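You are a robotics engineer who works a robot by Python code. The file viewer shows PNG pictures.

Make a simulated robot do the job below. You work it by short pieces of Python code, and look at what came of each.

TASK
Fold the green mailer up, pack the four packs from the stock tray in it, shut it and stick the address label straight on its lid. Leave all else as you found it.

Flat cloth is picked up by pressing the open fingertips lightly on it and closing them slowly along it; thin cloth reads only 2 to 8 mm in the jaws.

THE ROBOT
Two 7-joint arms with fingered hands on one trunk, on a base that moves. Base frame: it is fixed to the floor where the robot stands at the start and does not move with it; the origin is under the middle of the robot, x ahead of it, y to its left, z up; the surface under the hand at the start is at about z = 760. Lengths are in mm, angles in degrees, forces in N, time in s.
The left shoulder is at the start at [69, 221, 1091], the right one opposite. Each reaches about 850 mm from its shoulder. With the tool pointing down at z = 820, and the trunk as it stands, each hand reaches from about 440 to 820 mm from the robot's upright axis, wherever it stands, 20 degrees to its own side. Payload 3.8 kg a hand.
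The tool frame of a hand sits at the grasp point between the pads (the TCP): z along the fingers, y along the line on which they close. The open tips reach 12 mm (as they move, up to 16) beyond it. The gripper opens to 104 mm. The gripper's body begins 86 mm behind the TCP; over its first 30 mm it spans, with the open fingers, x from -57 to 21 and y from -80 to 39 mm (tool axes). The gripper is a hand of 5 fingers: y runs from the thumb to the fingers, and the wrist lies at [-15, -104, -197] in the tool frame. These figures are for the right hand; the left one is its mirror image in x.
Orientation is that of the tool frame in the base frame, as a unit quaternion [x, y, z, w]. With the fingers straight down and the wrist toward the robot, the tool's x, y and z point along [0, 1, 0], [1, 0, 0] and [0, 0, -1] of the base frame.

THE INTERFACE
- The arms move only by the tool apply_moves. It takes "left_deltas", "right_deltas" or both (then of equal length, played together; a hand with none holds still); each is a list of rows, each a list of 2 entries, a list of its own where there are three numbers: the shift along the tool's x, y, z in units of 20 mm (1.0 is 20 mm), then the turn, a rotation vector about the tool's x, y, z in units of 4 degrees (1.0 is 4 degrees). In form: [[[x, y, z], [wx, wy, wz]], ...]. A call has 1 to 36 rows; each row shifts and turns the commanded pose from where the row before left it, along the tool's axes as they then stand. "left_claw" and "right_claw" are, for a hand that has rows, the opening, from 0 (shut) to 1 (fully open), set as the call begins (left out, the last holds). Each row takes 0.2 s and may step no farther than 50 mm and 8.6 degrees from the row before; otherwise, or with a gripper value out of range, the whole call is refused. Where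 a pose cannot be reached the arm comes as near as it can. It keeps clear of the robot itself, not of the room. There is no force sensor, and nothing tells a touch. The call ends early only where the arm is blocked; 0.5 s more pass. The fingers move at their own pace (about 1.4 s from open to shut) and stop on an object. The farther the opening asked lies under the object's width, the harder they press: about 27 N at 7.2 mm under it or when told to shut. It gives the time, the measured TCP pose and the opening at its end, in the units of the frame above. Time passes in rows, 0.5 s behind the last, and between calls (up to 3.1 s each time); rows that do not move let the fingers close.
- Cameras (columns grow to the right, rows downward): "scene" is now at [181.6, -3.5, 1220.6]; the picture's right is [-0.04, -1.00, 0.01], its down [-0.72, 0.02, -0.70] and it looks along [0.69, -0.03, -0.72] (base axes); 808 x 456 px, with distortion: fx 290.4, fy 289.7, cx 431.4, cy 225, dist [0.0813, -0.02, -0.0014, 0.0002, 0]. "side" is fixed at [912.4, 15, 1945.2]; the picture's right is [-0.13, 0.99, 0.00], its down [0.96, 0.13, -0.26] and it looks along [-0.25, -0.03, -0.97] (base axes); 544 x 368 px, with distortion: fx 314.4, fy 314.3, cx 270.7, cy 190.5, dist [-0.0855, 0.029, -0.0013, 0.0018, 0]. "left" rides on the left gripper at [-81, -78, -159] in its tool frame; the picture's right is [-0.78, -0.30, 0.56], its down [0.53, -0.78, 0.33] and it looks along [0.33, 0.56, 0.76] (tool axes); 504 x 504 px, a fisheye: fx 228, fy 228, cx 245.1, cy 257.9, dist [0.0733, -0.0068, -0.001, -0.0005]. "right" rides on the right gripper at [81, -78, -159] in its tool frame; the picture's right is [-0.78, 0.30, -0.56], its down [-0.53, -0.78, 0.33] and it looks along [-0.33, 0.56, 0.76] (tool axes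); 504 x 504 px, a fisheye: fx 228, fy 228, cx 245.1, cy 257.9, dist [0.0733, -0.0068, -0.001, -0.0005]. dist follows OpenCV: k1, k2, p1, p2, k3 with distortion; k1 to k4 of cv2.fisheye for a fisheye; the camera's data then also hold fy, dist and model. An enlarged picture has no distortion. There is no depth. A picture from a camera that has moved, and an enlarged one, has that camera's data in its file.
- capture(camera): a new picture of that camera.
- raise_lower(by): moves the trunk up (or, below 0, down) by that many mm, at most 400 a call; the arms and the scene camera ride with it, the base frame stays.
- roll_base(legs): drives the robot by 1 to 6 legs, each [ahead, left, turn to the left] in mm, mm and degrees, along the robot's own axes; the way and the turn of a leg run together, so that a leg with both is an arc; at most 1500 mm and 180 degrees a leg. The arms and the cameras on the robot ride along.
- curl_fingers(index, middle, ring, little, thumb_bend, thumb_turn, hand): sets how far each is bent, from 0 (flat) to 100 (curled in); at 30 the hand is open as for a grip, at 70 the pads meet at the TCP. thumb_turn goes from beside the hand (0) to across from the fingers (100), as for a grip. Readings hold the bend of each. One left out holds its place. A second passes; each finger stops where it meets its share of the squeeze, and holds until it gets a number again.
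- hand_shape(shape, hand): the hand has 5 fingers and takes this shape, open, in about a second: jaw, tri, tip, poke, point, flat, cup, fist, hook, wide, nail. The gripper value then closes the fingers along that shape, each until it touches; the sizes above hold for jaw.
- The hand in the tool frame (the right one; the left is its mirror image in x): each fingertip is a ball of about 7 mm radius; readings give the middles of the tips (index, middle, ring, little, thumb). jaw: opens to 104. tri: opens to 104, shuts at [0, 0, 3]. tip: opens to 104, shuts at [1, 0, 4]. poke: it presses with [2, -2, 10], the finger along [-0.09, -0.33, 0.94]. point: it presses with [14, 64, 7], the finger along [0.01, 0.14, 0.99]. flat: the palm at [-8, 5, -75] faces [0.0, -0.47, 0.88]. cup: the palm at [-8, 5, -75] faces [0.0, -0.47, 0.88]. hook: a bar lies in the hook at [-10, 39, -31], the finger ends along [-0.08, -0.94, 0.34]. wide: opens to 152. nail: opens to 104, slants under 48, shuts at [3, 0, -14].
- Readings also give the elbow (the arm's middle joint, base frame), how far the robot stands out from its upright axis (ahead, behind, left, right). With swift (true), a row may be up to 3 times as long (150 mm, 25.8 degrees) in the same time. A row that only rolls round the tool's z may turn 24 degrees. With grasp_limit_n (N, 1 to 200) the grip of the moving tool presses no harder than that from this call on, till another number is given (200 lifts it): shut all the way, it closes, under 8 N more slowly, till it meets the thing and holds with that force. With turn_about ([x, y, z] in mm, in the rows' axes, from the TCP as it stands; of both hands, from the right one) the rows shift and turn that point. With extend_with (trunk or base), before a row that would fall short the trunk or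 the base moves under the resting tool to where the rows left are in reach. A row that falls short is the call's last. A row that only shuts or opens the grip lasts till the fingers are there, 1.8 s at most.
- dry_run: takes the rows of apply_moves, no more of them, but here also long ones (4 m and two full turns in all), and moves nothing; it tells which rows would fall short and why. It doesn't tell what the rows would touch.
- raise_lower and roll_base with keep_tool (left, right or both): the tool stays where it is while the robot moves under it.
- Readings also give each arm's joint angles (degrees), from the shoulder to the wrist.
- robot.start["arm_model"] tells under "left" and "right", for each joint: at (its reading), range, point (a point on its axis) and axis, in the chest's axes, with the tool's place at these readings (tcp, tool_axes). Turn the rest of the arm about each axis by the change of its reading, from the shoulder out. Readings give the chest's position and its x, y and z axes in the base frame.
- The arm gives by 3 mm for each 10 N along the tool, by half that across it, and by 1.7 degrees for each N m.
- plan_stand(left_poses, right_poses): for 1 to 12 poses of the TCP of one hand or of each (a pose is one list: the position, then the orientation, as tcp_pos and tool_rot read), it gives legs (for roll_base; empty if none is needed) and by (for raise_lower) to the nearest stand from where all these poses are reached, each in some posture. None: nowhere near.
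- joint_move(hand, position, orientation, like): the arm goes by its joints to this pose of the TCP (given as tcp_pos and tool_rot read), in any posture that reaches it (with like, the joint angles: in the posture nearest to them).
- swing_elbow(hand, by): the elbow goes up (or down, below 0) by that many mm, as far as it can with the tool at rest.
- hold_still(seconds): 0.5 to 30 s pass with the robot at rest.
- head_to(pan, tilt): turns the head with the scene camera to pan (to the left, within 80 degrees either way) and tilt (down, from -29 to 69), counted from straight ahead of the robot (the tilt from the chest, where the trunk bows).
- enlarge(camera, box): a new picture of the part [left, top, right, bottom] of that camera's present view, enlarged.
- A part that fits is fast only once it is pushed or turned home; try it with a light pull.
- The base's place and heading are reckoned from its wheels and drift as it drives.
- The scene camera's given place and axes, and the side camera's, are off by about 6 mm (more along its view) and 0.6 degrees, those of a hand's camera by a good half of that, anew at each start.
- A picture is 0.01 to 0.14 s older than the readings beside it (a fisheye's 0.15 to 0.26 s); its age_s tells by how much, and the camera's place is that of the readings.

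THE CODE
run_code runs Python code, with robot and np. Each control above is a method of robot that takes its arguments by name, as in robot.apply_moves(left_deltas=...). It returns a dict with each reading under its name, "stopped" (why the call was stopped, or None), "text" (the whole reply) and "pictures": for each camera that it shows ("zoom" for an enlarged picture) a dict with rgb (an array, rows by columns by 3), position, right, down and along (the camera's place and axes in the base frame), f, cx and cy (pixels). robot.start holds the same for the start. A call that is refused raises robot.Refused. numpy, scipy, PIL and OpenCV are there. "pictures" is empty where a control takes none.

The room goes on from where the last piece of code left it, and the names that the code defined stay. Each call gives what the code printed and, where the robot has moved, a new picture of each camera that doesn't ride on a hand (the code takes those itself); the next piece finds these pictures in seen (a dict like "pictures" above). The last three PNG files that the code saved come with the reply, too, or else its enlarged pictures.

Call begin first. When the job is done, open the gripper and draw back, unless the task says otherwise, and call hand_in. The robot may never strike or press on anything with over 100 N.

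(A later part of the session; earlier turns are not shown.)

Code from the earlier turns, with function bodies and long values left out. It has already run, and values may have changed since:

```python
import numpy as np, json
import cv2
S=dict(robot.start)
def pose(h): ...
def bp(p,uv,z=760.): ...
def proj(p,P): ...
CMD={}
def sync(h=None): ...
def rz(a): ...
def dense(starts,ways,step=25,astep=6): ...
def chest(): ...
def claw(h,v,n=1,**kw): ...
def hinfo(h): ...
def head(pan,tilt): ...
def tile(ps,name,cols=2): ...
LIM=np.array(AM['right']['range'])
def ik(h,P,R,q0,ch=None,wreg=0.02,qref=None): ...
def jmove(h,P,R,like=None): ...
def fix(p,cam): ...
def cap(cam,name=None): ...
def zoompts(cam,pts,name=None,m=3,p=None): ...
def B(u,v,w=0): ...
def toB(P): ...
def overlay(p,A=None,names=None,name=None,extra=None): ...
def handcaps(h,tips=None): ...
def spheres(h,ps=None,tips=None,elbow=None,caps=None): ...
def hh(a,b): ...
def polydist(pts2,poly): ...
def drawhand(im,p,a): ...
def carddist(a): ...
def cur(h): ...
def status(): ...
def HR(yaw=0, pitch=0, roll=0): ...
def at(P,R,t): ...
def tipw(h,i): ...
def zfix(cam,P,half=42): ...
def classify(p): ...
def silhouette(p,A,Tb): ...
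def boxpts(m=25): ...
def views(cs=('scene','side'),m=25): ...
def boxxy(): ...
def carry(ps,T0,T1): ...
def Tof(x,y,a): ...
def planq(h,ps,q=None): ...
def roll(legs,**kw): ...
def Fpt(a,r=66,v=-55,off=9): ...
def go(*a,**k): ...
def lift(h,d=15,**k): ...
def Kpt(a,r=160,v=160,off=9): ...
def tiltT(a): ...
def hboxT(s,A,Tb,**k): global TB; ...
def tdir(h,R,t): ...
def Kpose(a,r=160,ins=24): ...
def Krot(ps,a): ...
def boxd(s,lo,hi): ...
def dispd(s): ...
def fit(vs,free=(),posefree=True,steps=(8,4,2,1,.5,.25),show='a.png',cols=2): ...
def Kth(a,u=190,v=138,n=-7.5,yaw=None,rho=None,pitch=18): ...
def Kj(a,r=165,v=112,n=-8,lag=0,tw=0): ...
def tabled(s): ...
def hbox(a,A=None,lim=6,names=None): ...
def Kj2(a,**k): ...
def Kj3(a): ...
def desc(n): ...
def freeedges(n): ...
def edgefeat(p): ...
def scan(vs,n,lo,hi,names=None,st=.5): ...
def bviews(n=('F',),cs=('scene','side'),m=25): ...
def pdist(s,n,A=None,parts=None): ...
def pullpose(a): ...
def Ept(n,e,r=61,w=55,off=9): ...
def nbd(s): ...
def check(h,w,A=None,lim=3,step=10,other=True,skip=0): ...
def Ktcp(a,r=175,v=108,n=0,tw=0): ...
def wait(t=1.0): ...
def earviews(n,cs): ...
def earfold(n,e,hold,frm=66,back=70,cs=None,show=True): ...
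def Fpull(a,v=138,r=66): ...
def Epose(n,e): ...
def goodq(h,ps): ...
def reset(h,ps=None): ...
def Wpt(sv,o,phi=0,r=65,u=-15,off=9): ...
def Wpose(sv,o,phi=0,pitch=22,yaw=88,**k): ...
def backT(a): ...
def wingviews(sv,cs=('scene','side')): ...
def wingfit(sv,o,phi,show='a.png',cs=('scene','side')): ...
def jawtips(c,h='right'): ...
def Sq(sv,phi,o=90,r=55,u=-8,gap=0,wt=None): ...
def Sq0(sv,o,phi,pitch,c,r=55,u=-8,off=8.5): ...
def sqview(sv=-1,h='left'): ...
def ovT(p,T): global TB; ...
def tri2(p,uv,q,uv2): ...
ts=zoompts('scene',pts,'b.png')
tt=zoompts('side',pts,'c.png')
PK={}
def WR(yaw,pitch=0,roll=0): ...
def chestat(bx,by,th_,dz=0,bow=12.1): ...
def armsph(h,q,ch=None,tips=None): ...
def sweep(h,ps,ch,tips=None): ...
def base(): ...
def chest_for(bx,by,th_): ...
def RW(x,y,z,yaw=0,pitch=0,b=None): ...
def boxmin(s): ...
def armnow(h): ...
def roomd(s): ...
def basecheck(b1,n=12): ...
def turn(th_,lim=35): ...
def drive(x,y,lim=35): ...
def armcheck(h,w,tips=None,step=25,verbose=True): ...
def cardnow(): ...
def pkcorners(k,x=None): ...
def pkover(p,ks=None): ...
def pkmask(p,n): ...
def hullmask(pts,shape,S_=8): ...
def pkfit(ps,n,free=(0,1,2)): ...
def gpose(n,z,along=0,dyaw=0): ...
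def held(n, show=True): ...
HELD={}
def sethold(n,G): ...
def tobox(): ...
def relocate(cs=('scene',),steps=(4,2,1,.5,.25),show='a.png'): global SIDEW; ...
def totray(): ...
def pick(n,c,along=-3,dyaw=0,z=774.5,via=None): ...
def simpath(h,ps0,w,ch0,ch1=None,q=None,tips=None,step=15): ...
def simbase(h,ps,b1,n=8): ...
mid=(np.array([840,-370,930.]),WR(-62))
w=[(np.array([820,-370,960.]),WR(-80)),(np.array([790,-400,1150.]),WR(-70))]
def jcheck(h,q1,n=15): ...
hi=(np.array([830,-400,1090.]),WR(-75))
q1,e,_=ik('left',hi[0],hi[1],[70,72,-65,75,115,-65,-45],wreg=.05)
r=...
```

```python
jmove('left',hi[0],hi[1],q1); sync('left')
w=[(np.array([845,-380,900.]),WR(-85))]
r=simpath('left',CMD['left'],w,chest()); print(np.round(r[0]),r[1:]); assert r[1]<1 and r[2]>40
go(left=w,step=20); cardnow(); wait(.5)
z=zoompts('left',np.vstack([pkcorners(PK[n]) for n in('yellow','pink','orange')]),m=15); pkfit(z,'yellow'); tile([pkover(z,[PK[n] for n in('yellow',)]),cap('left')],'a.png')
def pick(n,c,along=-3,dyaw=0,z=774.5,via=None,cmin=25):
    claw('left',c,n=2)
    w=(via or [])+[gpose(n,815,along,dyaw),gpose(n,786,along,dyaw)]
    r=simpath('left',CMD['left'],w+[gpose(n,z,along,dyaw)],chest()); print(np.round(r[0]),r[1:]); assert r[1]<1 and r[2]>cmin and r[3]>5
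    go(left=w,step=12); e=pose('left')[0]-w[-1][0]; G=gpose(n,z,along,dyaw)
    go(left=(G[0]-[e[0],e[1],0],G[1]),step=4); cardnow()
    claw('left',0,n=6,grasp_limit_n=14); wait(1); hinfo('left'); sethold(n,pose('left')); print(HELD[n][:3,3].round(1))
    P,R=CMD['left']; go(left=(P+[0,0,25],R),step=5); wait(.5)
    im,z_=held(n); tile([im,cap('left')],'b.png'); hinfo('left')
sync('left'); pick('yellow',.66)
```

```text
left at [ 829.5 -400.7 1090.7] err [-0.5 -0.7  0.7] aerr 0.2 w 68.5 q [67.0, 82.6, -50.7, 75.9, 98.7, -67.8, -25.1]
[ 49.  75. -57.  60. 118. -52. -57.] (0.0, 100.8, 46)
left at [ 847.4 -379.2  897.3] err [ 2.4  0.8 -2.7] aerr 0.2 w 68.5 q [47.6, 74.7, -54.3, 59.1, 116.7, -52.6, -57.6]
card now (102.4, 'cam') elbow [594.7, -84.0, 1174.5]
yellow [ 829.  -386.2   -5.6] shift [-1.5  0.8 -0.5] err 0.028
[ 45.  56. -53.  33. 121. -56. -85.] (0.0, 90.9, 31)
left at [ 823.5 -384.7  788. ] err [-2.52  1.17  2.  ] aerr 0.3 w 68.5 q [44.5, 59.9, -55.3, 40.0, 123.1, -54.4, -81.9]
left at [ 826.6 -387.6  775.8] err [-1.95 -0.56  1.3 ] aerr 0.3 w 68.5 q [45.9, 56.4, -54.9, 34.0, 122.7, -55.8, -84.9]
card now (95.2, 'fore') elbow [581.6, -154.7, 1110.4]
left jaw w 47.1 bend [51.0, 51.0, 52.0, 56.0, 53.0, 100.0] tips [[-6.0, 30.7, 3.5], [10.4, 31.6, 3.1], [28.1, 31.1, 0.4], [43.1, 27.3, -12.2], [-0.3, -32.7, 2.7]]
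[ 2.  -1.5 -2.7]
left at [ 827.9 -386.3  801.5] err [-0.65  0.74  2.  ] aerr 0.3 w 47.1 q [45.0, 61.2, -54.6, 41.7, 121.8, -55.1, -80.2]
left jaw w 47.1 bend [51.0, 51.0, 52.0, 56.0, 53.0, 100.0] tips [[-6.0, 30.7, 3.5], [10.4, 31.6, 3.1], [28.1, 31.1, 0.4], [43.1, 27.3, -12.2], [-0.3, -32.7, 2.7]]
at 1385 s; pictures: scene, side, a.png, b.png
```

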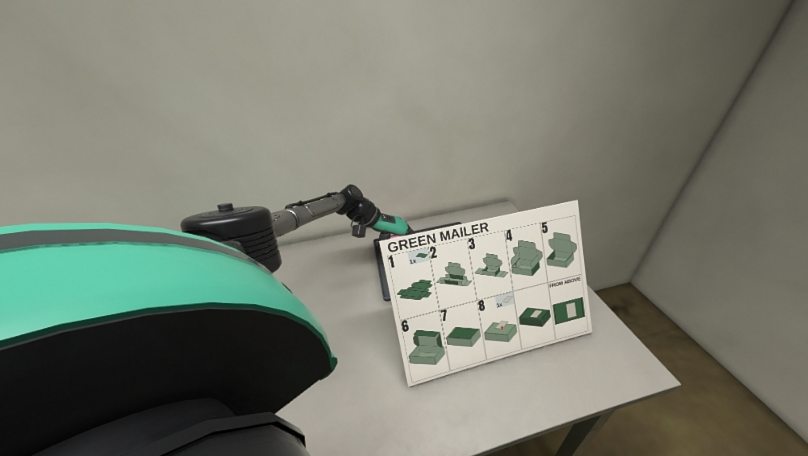

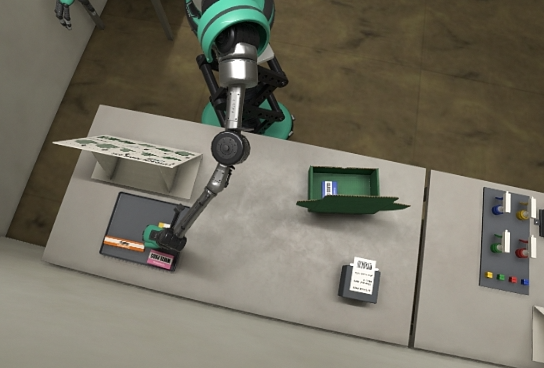

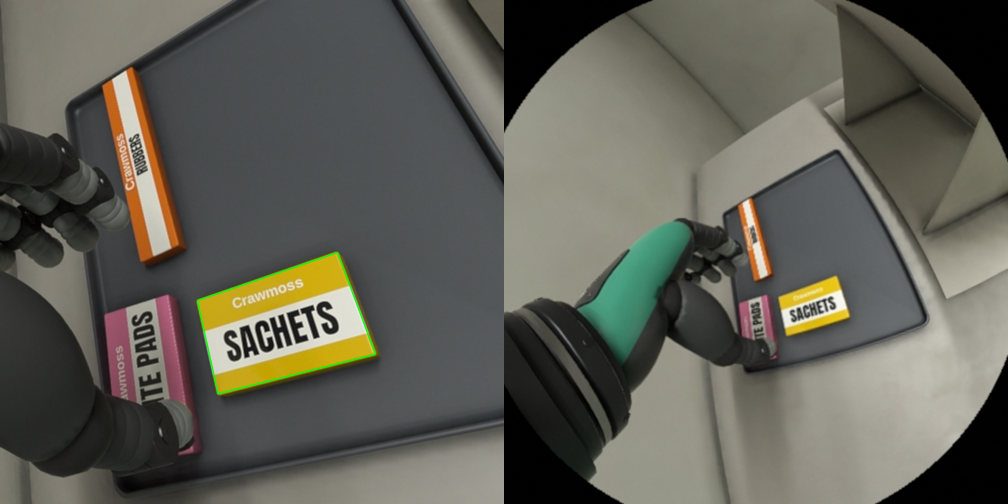

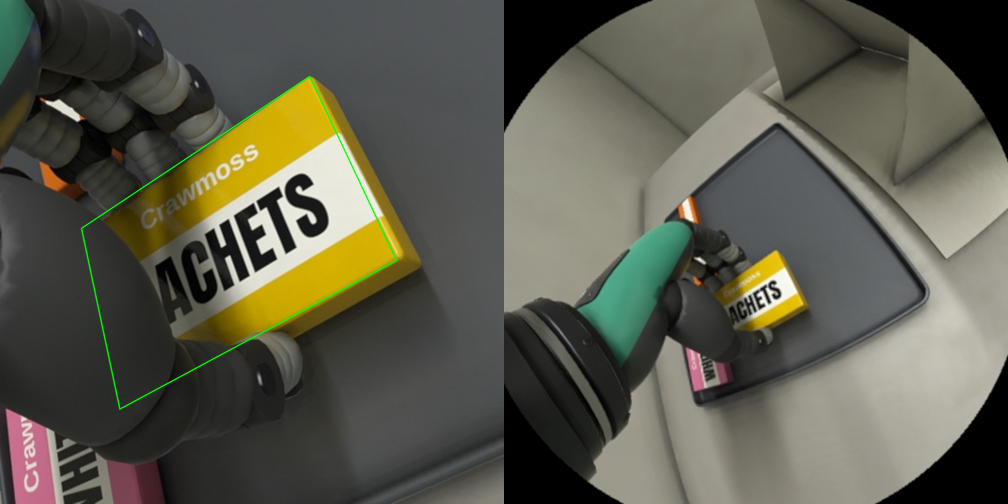

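```python
def safego(h,w,step=22,cmin=30,bmin=10,quiet=True,**k):
    r=simpath(h,CMD[h],w if isinstance(w,list) else [w],chest()); c=armcheck(h,w,verbose=False); print(np.round(r[0]),r[1:],c)
    assert r[1]<1 and r[3]>4 and c['card']>cmin and c['box']>bmin
    go(**{h:w},step=step,quiet=quiet,**k)
def tobox(pre=[]):
    safego('left',pre+[(np.array([840,-390,950.]),WR(base()[2]-15)),RW(520,500,1135,-15)])
    drive(80,270); turn(-20); head(15,50)
tobox(); print(S['left_joint angles'],S['left_width']); vs=relocate()
```

```text
[ 72.  77. -47.  78.  91. -75. -17.] (0.0, 81.0, 40) {'card': 81.0, 'box': 204, 'disp': 477.6, 'nb': 801.8, 'table': 50.3}
drive {'card': 185.5, 'box': 106, 'disp': 338.7, 'nb': 408.6, 'table': 305.8}
None [] [80.4, 267.8, -60.1] [72.8, 281.2, 1235.1]
turn {'card': 184.7, 'box': 117, 'disp': 284.5, 'nb': 286.7, 'table': 250.9}
None [] [78.8, 270.8, -19.0] [67.6, 271.4, 1237.0]
[71.1, 76.8, -45.2, 78.1, 90.6, -75.9, -16.9] 46.9
fit {'x': 572.5, 'y': 255.8, 'a': 5.5} 4660
drift [0.8 2.2] 0.25
at 1396 s; pictures: scene, side, a.png
```

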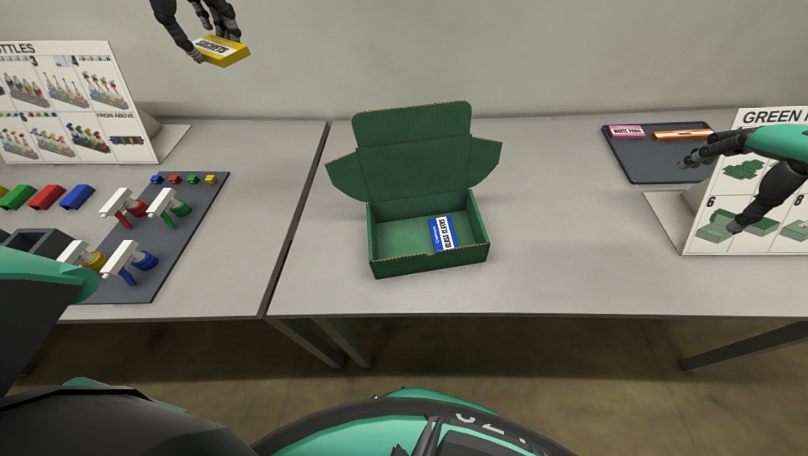

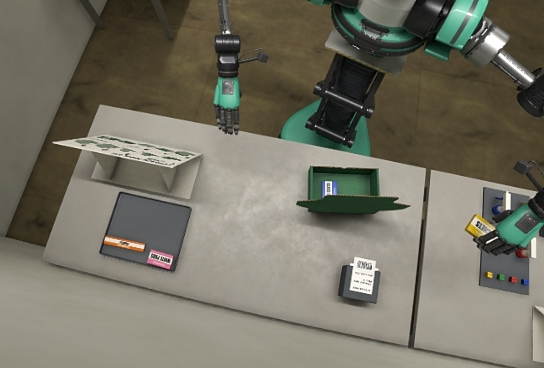

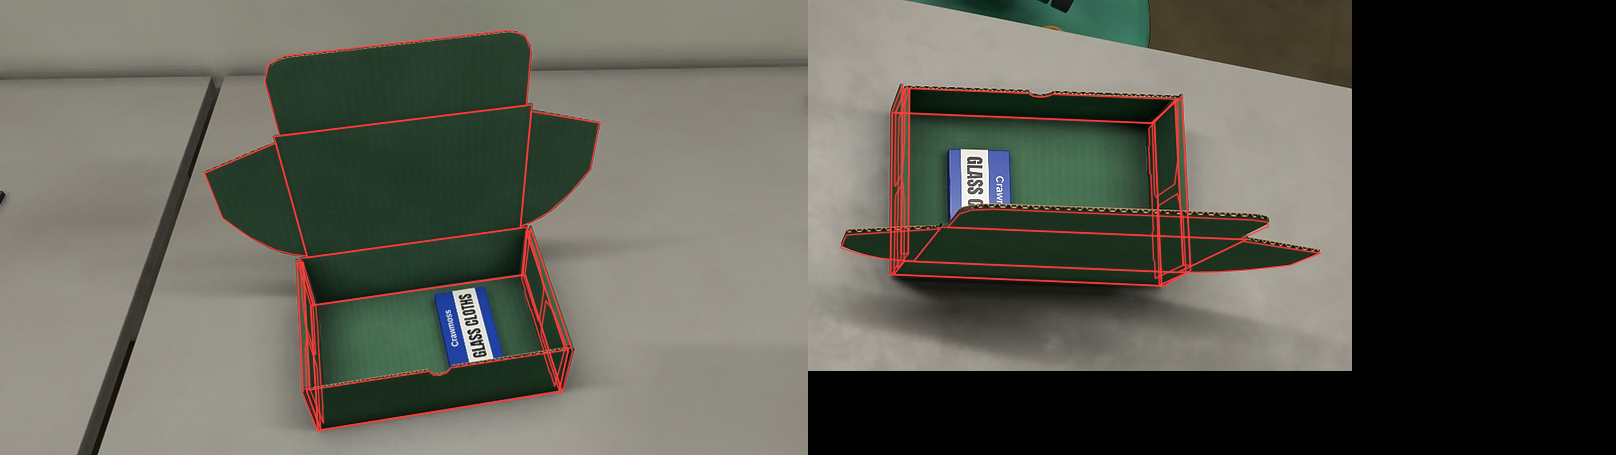

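```python
RF=HR(-90)
safego('left',[(B(-40,300,290),HR(-65)),(B(-25,120,190),HR(-85)),(B(5,34,100),RF)]); sync('left')
go(left=[(B(8,34,50),RF),(B(8,34,22),RF)],step=10); e=pose('left')[0]-CMD['left'][0]; e[2]=0
go(left=(B(8,34,15.5)-e,RF),step=3)
go(left=(B(8,10,15.5)-e,RF),step=3)
go(left=(B(8,10,14)-e,RF),step=3)
claw('left',.6,n=3); wait(.5)
go(left=[(B(8,10,40)-e,RF),(B(5,58,50),RF)],step=10)
claw('left',.04,n=5); wait(1)
def inbox(): 
    z=zoompts('scene',[B(u,v,w) for u in(-80,80) for v in(-126,126) for w in(0,80)],m=3); s=zoompts('side',[B(u,v,w) for u in(-80,80) for v in(-126,126) for w in(0,80)],m=3); l=zoompts('left',[B(u,v,3) for u in(-80,80) for v in(-126,126)],m=0); return z,s,l
z,s,l=inbox(); tile([z,s,l],'a.png')
```

```text
[ 58.  61. -76. 100.  93. -45. -38.] (0.0, 557.6, 18) {'card': 557.6, 'box': 23, 'disp': 191.0, 'nb': 219.5, 'table': 89.3}
left at [577.8 289.7 783.6] err [ 0.6  -0.66  0.6 ] aerr 0.3 w 47.4 q [48.3, 54.0, -72.5, 89.4, 91.3, -40.2, -46.1]
left at [577.2 289.7 779.5] err [ 0.59 -1.32  3.  ] aerr 0.3 w 47.4 q [49.4, 53.9, -74.5, 88.8, 92.2, -39.0, -46.7]
left at [579.7 265.9 778.4] err [ 0.79 -1.23  1.9 ] aerr 0.3 w 47.4 q [50.5, 50.6, -74.9, 87.5, 89.4, -39.2, -43.1]
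left at [578.9 267.3 777.8] err [-0.01  0.17  2.8 ] aerr 0.6 w 47.4 q [50.3, 50.5, -74.8, 87.2, 89.5, -39.1, -43.4]
left at [571.9 313.1 812.5] err [-0.02 -0.86  1.5 ] aerr 0.4 w 63.8 q [49.3, 60.8, -71.9, 96.3, 93.0, -41.2, -44.8]
at 1415 s; pictures: scene, side, a.png
```

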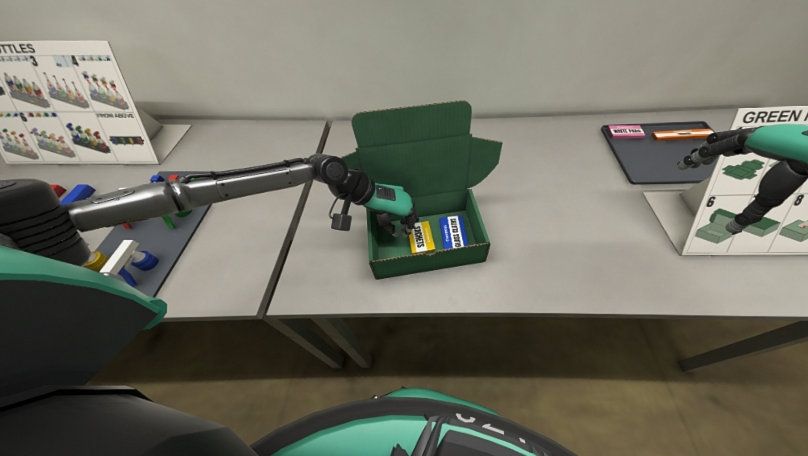

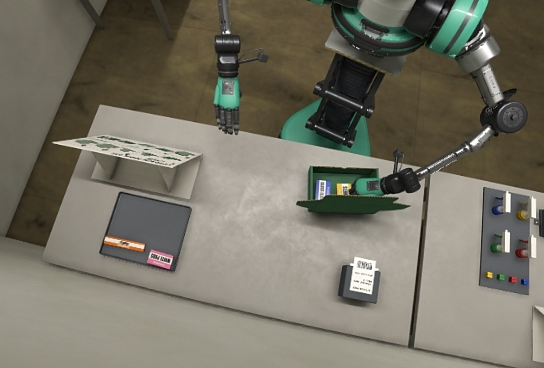

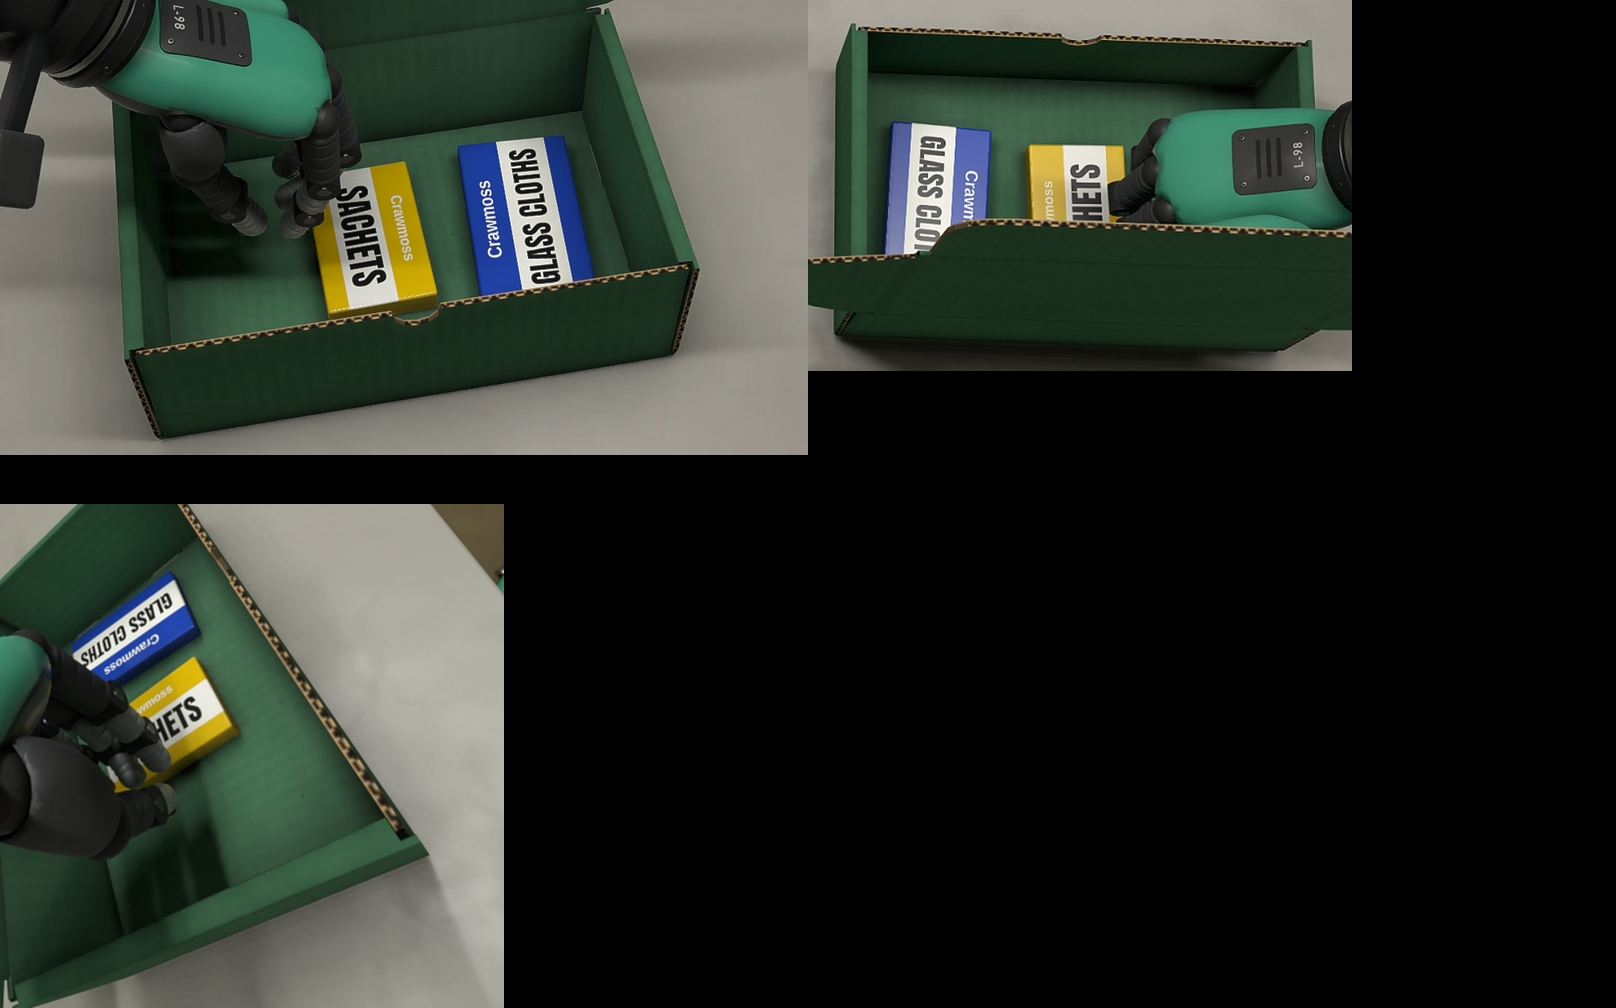

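```python
for uv in[(459,146),(564,136)]: print('blue',toB(bp(z,uv,776)).round(1))
for uv in[(405,161),(436,293),(328,312)]: print('yel',toB(bp(z,uv,778)).round(1))
for uv in[(82,123),(183,130)]: print('blue side',toB(bp(s,uv,776)).round(1))
for uv in[(222,146),(315,146)]: print('yel side',toB(bp(s,uv,778)).round(1))
sync('left')
check('left',[(B(0,62,50),RF),(B(0,62,18),RF)],lim=8)
```

```text
blue [ 58.4 -45.3  15. ]
blue [  54.8 -102.2   15. ]
yel [ 52.1 -15.   17. ]
yel [-31.7 -17.2  17. ]
yel [-33.1  36.9  17. ]
blue side [-43.5 -97.1  15. ]
blue side [-41.8 -38.5  15. ]
yel side [-32.4 -16.4  17. ]
yel side [-34.7  37.4  17. ]
   4 / 5 B:mid2 3, B:th2 4, B:idx2 4, table:mid2 7
check left hands 436.3 room 189.7 ikerr 0.0
at 1415 s; pictures: none, as the robot has not moved
```

```python
go(left=[(B(2,62,50),RF),(B(2,62,17),RF)],step=8); e=pose('left')[0]-CMD['left'][0]; e[2]=0
go(left=(B(2,39,16)-e,RF),step=3)
go(left=[(B(2,50,30),RF),(B(0,60,110),RF),(B(-25,130,190),HR(-85))],step=18); wait(.5)
z,s,l=inbox(); tile([z,s,l],'a.png')
PK['yellow'].update(c=B(9,-9,17),yaw=boxxy()[2]); pkfit(l,'yellow'); print(toB(PK['yellow']['c']),PK['yellow']['yaw']-boxxy()[2])
```

```text
left at [568.8 317.  779.3] err [ 0.25 -0.66  1.3 ] aerr 0.4 w 2.9 q [46.1, 58.3, -72.0, 91.6, 94.6, -39.0, -49.6]
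left at [570.8 295.8 778.8] err [0.3  0.38 1.8 ] aerr 0.5 w 3.8 q [48.7, 55.5, -74.5, 90.5, 92.6, -38.3, -46.3]
left at [536.  384.5 950.3] err [ 0.84  1.74 -0.7 ] aerr 0.3 w 3.3 q [53.5, 86.2, -64.2, 119.6, 102.6, -47.1, -37.4]
yellow [584.1 244.7   7.5] shift [ 1.8 -3.   2. ] err 0.01
[ 10.45 -12.15  17.  ] 2.000000000000001
at 1422 s; pictures: scene, side, a.png
```

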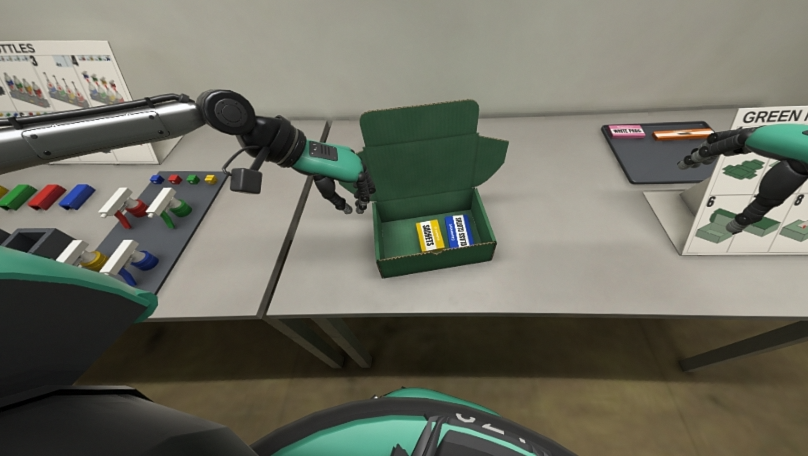

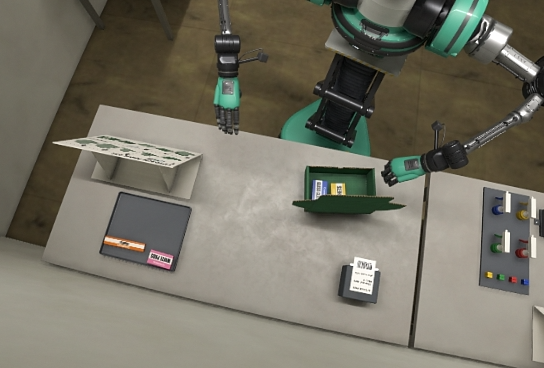

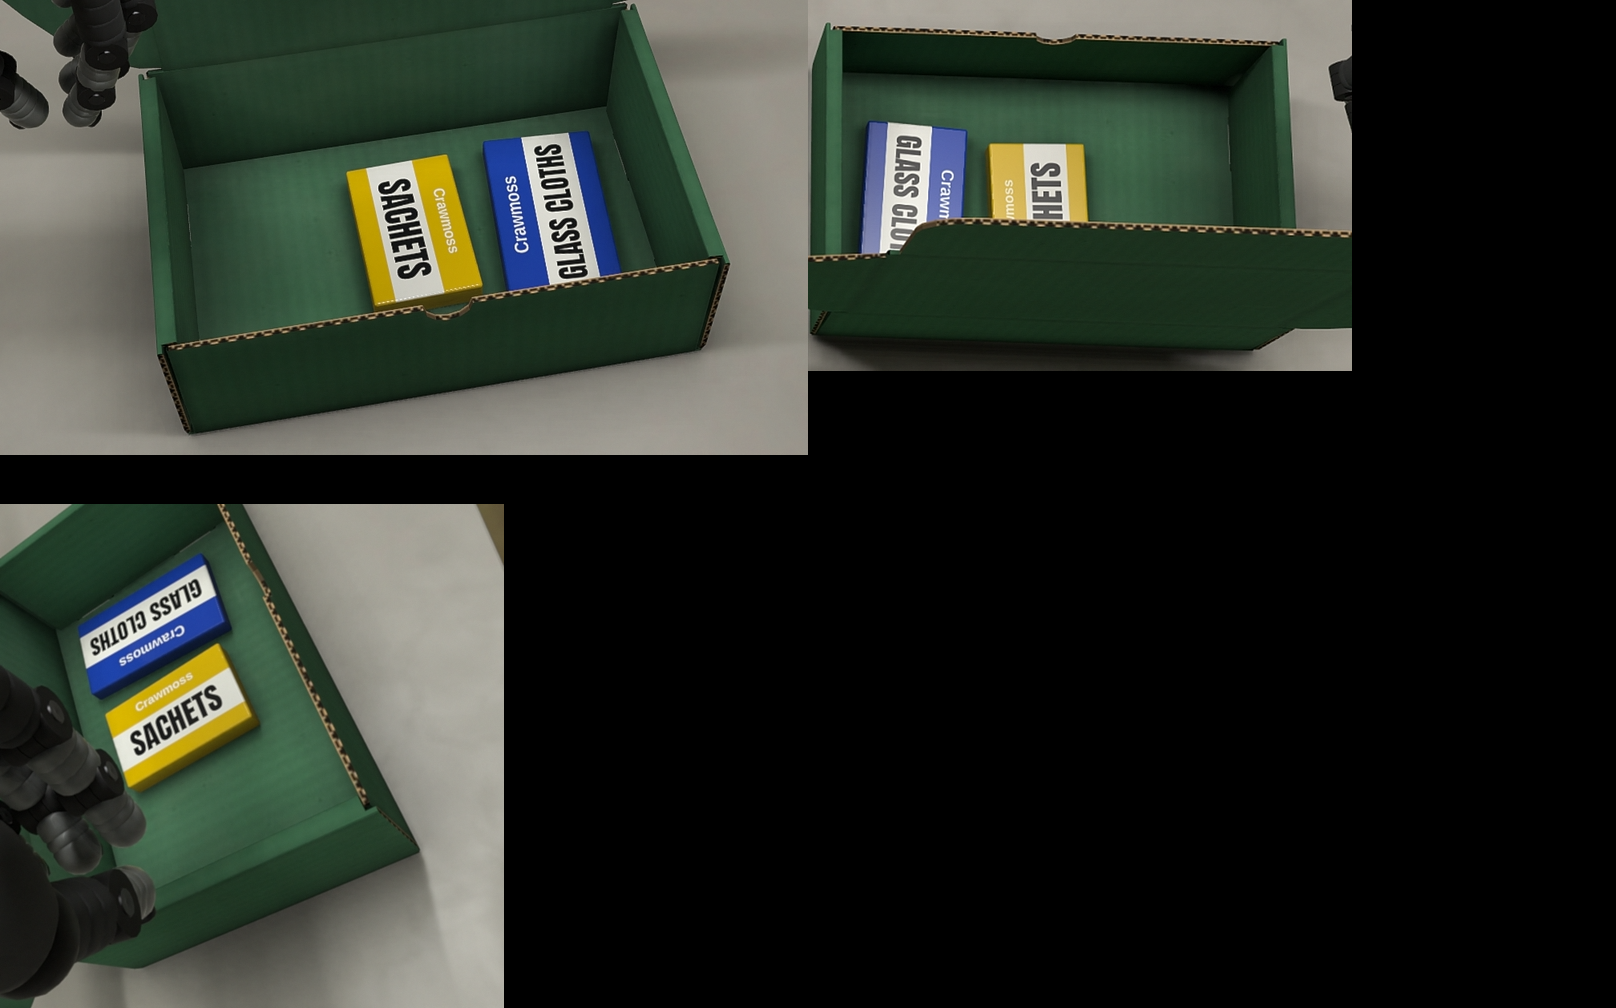

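```python
vs=views(); fit(vs,[],steps=(8,4,2,1,.5,.25),show=None)
for n in('yellow','blue'):
    if n=='blue': PK[n].update(c=B(8,-70,15),yaw=boxxy()[2])
    pkfit(l,n); print(toB(PK[n]['c']),PK[n]['yaw']-boxxy()[2])
claw('left',.5,n=4); wait(1); tt_=np.array(S['left_fingertips'][4],float); print(tt_)
Rp=HR(-90,18); y0=toB(PK['yellow']['c']); v0=y0[1]+27+8
w=[(B(-10,70,130),HR(-90,8)),at(B(y0[0],v0+8,60),Rp,tt_),at(B(y0[0],v0+8,12.5),Rp,tt_),at(B(y0[0],v0-13,12.5),Rp,tt_)]
check('left',w,lim=8)
tile([overlay(p) for p in vs],'a.png')
```

```text
fit {'x': 573.8, 'y': 241.8, 'a': 5.5} 15167
yellow [584.1 244.7   7.5] shift [0. 0. 0.] err 0.01
[10.55  1.9  17.  ] 2.000000000000001
blue [590.4 171.1   2.7] shift [ 2.  -1.8 -2.8] err 0.035
[  9.82 -71.93  15.  ] -2.75
[  0.2 -34.5   3.2]
   23 / 27 B:th2 2, table:th2 6
check left hands 386.9 room 177.2 ikerr 0.0
at 1425 s; pictures: scene, side, a.png
```

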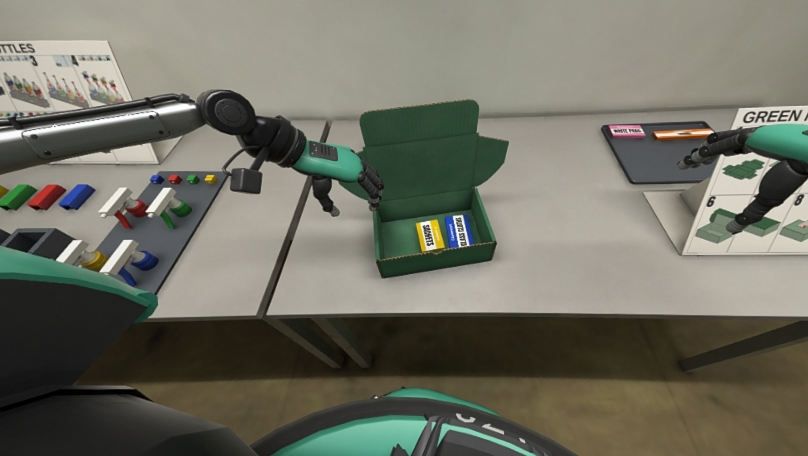

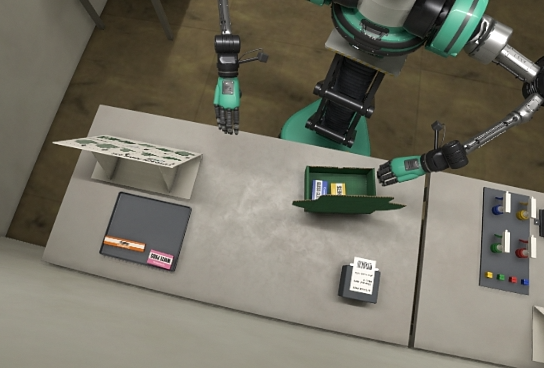

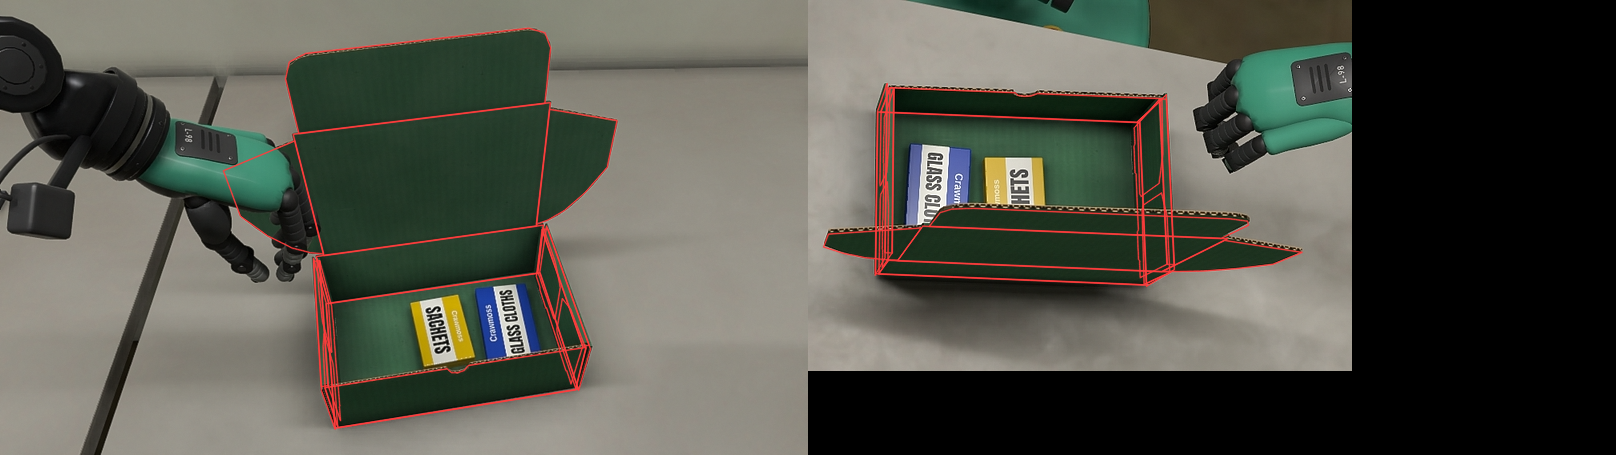

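```python
sync('left')
go(left=w[:2],step=18); go(left=at(B(y0[0],v0+8,18),Rp,tt_),step=8); e=pose('left')[0]-CMD['left'][0]
mv=lambda ps:(ps[0]-e,ps[1])
go(left=mv(at(B(y0[0],v0+8,13),Rp,tt_)),step=3); print(toB(tipw('left',4)))
go(left=mv(at(B(y0[0],v0-16,13),Rp,tt_)),step=3); print(toB(tipw('left',4)))
go(left=[at(B(y0[0],v0-5,30),Rp,tt_),at(B(0,v0+10,110),Rp,tt_),(B(-25,130,190),HR(-85))],step=18); wait(.5)
vs=views(); fit(vs,[],steps=(4,2,1,.5,.25),show=None)
z,s,l=inbox(); tile([z,s,l],'a.png')
for n in('yellow','blue'): pkfit(l,n); print(toB(PK[n]['c']),PK[n]['yaw']-boxxy()[2])
```

```text
left at [582.8 253.7 834.2] err [-0.   -2.06 -0.5 ] aerr 0.5 w 49.4 q [43.7, 56.8, -65.8, 91.7, 116.0, -33.3, -66.9]
left at [581.7 254.7 793.8] err [-1.1  -1.06  1.1 ] aerr 0.5 w 49.4 q [39.4, 52.5, -63.9, 85.2, 118.0, -33.3, -74.2]
left at [582.9 253.7 788.5] err [-1.   -3.12  1.89] aerr 0.5 w 49.4 q [38.8, 51.8, -63.5, 84.1, 118.4, -33.6, -75.3]
[10.22 42.82 13.75]
left at [586.  231.9 787.4] err [-0.2  -1.03  0.79] aerr 0.4 w 50.0 q [41.9, 48.7, -66.7, 82.2, 117.0, -32.1, -73.0]
[11.25 20.82 12.65]
left at [533.8 367.5 952. ] err [-2.61 -1.26  1.  ] aerr 0.6 w 50.0 q [56.3, 84.0, -66.6, 120.0, 99.7, -46.9, -33.4]
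fit {'x': 574.0, 'y': 241.8, 'a': 5.6} 14829
yellow [584.8 226.9   4. ] shift [  0.8 -17.8  -3.5] err 0.015
[  9.31 -15.84  17.  ] -1.6249999999999991
blue [590.4 165.8   4.5] shift [ 0.  -5.2  1.8] err 0.088
[  8.9  -77.16  15.  ] -1.125
at 1436 s; pictures: scene, side, a.png
```

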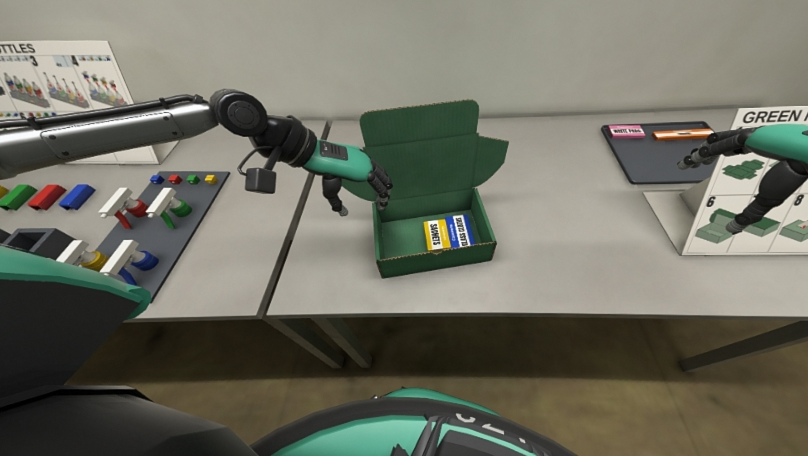

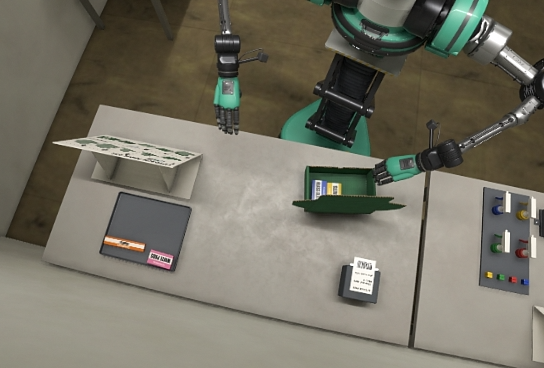

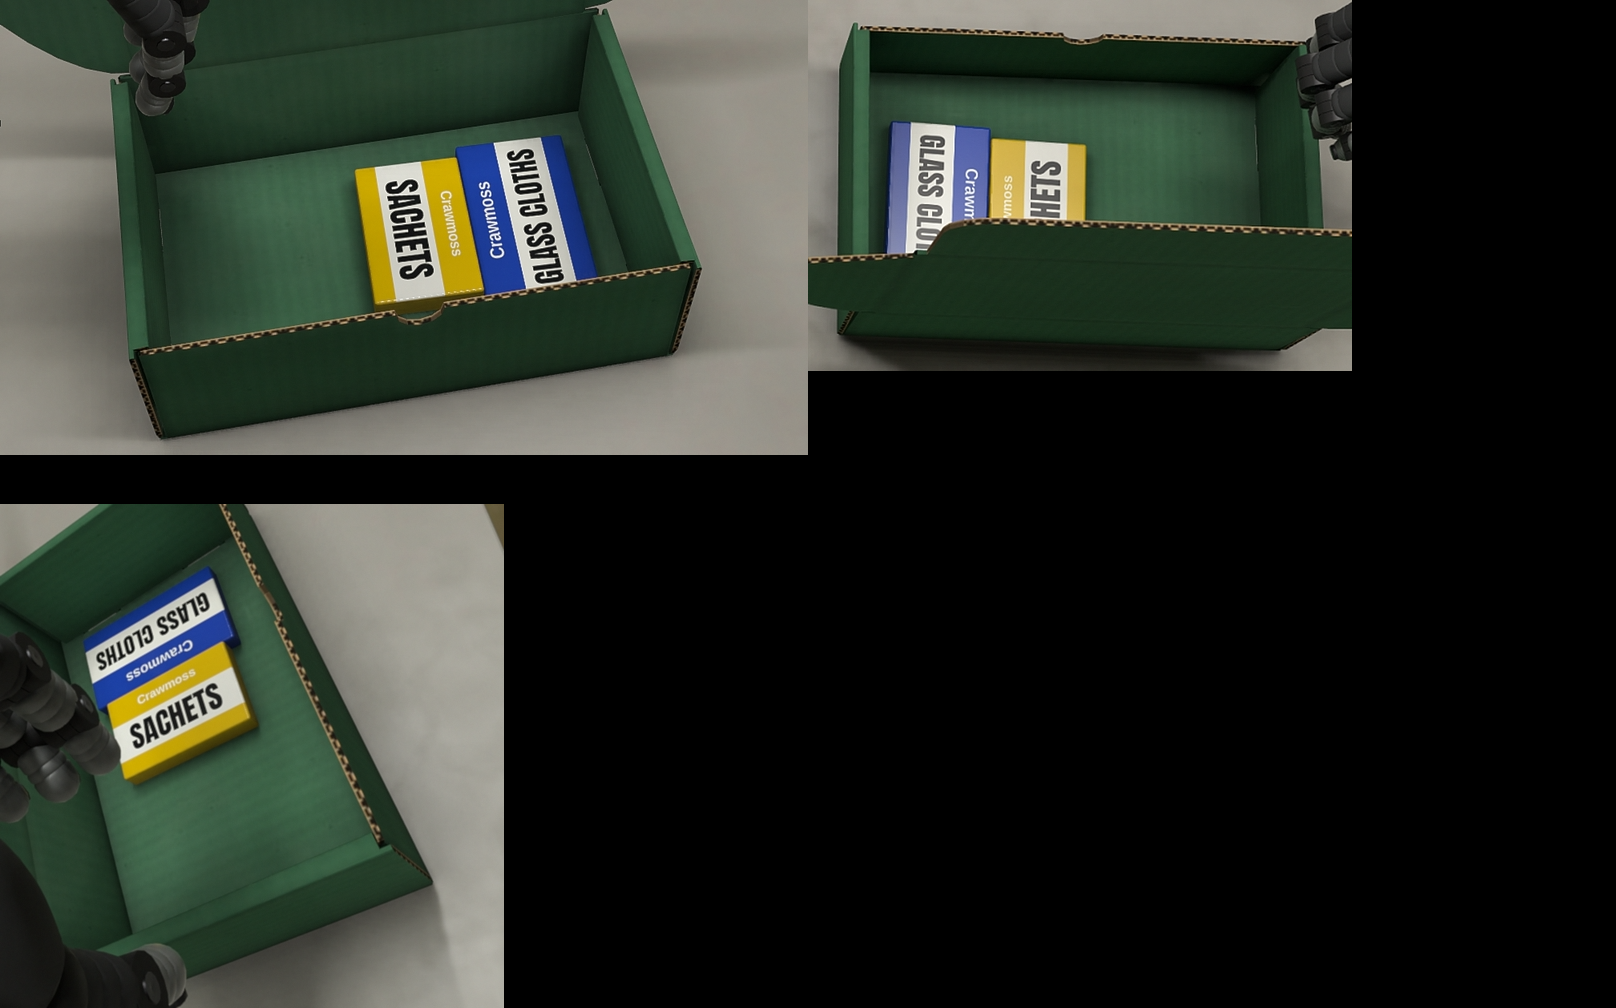

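```python
INB={'blue':(9,-71.5),'yellow':(9.3,-15.8)}
def totray(st=(113,-238,-60)):
    safego('left',[(B(-40,300,290),HR(-65)),RW(520,500,1135,-15)])
    turn(st[2]); drive(st[0],st[1]); head(30,35)
totray()
safego('left',[(np.array([850,-390,1000.]),WR(-75)),(np.array([900,-385,880.]),WR(-70))]); cardnow(); wait(.5)
for n in('pink','orange'): PK[n]['c']=PK[n]['c']+[3.5,10,0]
z=zoompts('left',np.vstack([pkcorners(PK[n]) for n in('pink','orange')]),m=15)
tile([pkover(z,[PK[n] for n in('pink','orange')]),cap('left')],'a.png')
```

```text
[ 71.  77. -46.  78.  91. -75. -17.] (0.0, 652.6, 17) {'card': 662.4, 'box': 57, 'disp': 259.4, 'nb': 237.2, 'table': 192.3}
turn {'card': 182.1, 'box': 106, 'disp': 282.1, 'nb': 281.8, 'table': 249.5}
None [] [82.0, 269.3, -59.4] [73.9, 278.0, 1237.3]
drive {'card': 181.3, 'box': 103, 'disp': 330.6, 'nb': 398.7, 'table': 302.4}
None [] [111.2, -250.4, -60.4] [105.4, -235.9, 1236.9]
[ 49.  67. -51.  45. 108. -50. -49.] (0.0, 124.4, 42) {'card': 124.4, 'box': 206, 'disp': 489.9, 'nb': 810.5, 'table': 108.8}
card now (127.5, 'cam') elbow [598.8, -128.1, 1149.5]
at 1452 s; pictures: scene, side, a.png
```

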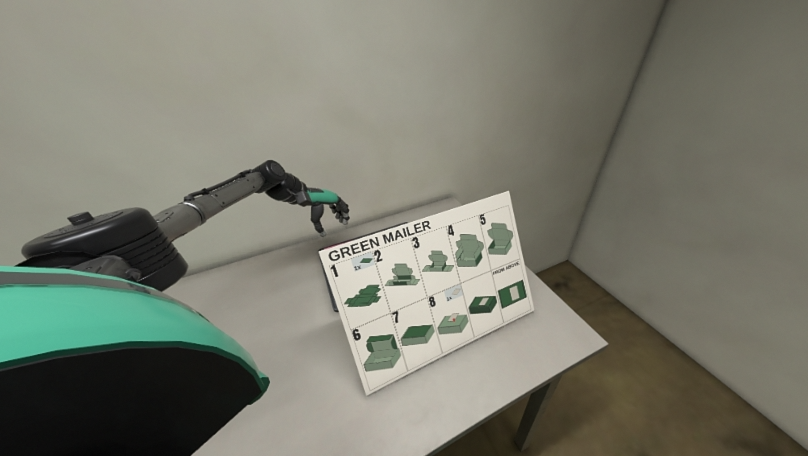

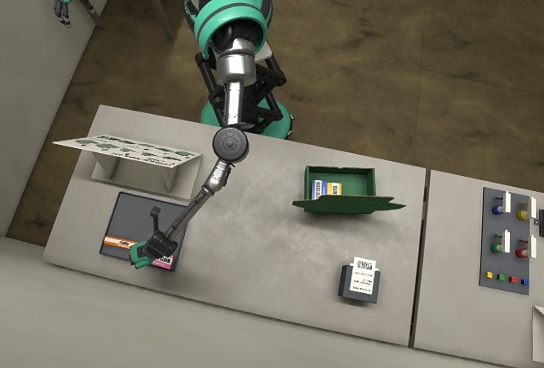

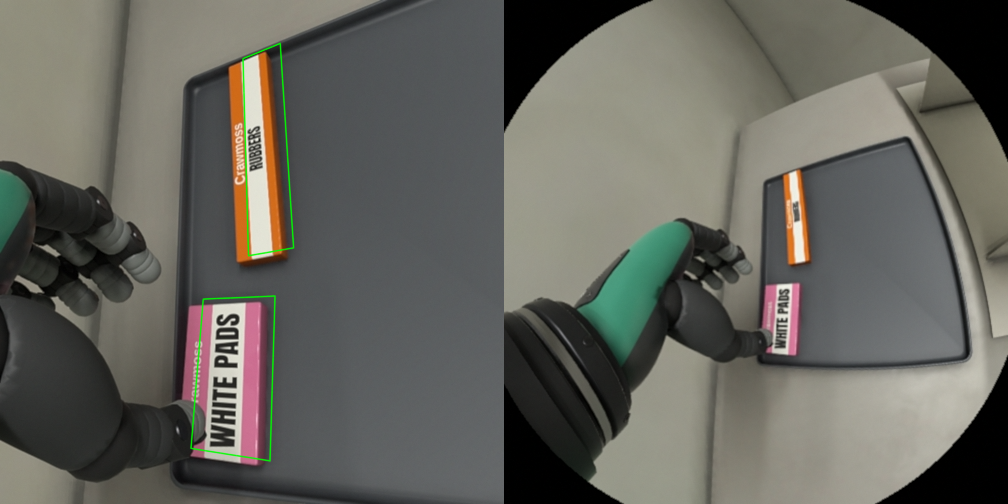

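```python
old={n:PK[n]['Q'].mean(0) for n in('pink','orange')}
for n in('pink','orange'): pkfit(z,n); print(PK[n]['c']-old[n])
def orth(p,c,yaw,hx,hy,zz,s=5):
    a,b=np.meshgrid(np.arange(-hy,hy,1/s),np.arange(-hx,hx,1/s)); P=np.array([c[0],c[1],zz])+np.stack([-b,-a,0*a],-1).reshape(-1,3)@rz(yaw).T
    uv=proj(p,P).astype(np.float32).reshape(a.shape+(2,)); return cv2.remap(np.ascontiguousarray(p['rgb']),uv[...,0],uv[...,1],cv2.INTER_CUBIC)
o1=orth(tt,old['pink'],-7.6,60,75,772); o2=orth(ts,old['pink'],-7.6,60,75,772)
for o in(o1,o2):
    for k in range(0,120,10): cv2.line(o,(0,k*5),(15,k*5),(255,255,0),1); cv2.putText(o,str(60-k),(18,k*5+4),0,.4,(255,255,0))
tile([o1,o2],'a.png')
```

```text
pink [ 924.8 -386.4   82.9] shift [9.  2.  1.5] err 0.168
[11.2  4.3  0. ]
orange [ 889.3 -536.5   87.5] shift [10.2  1.   1.5] err 0.021
[12.45  3.3   0.  ]
at 1452 s; pictures: a.png
```

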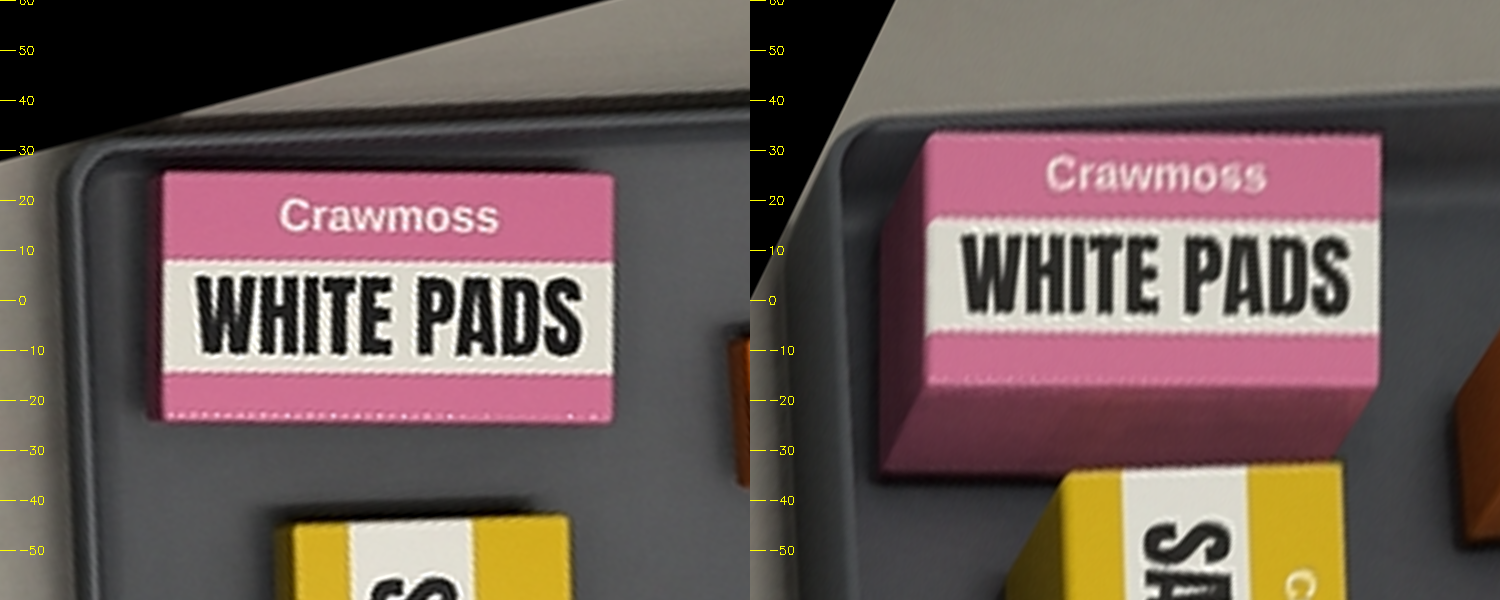

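```python
claw('left',.6,n=3)
def gp(n,z,along=0,across=0,dyaw=0):
    P,R=gpose(n,z,along,dyaw); return P+rz(PK[n]['yaw']-90)@np.array([across,0,0]),R
w=[(np.array([915,-385,870.]),WR(-40)),gp('pink',840,-3,-5),gp('pink',800,-3,-5)]
r=simpath('left',CMD['left'],w+[gp('pink',783,-3,-5),gp('pink',774.5,-3,-25)],chest()); print(np.round(r[0]),r[1:])
safego('left',w[:2],step=15); cardnow(); wait(.5)
z=zoompts('left',pkcorners(PK['pink']),m=25); pkfit(z,'pink')
tile([pkover(z,[PK[n] for n in('pink','orange')]),cap('left')],'a.png'); hinfo('left')
```

```text
[ 45.  59. -61.  53.  43. -42.  66.] (0.0, 53.1, 43)
[ 50.  64. -59.  57.  47. -49.  60.] (0.0, 81.8, 46) {'card': 81.6, 'box': 211, 'disp': 488.1, 'nb': 834.5, 'table': 68.3}
card now (84.4, 'fore') elbow [594.6, -138.8, 1149.5]
pink [ 923.3 -384.6   81.4] shift [-1.5  1.8 -1.5] err 0.105
left jaw w 63.8 bend [46.0, 46.0, 46.0, 46.0, 45.0, 100.0] tips [[-6.0, 38.2, 3.7], [11.1, 37.1, 4.2], [27.5, 38.9, 0.0], [42.6, 41.1, -12.1], [-0.5, -38.9, 3.7]]
at 1456 s; pictures: scene, side, a.png
```

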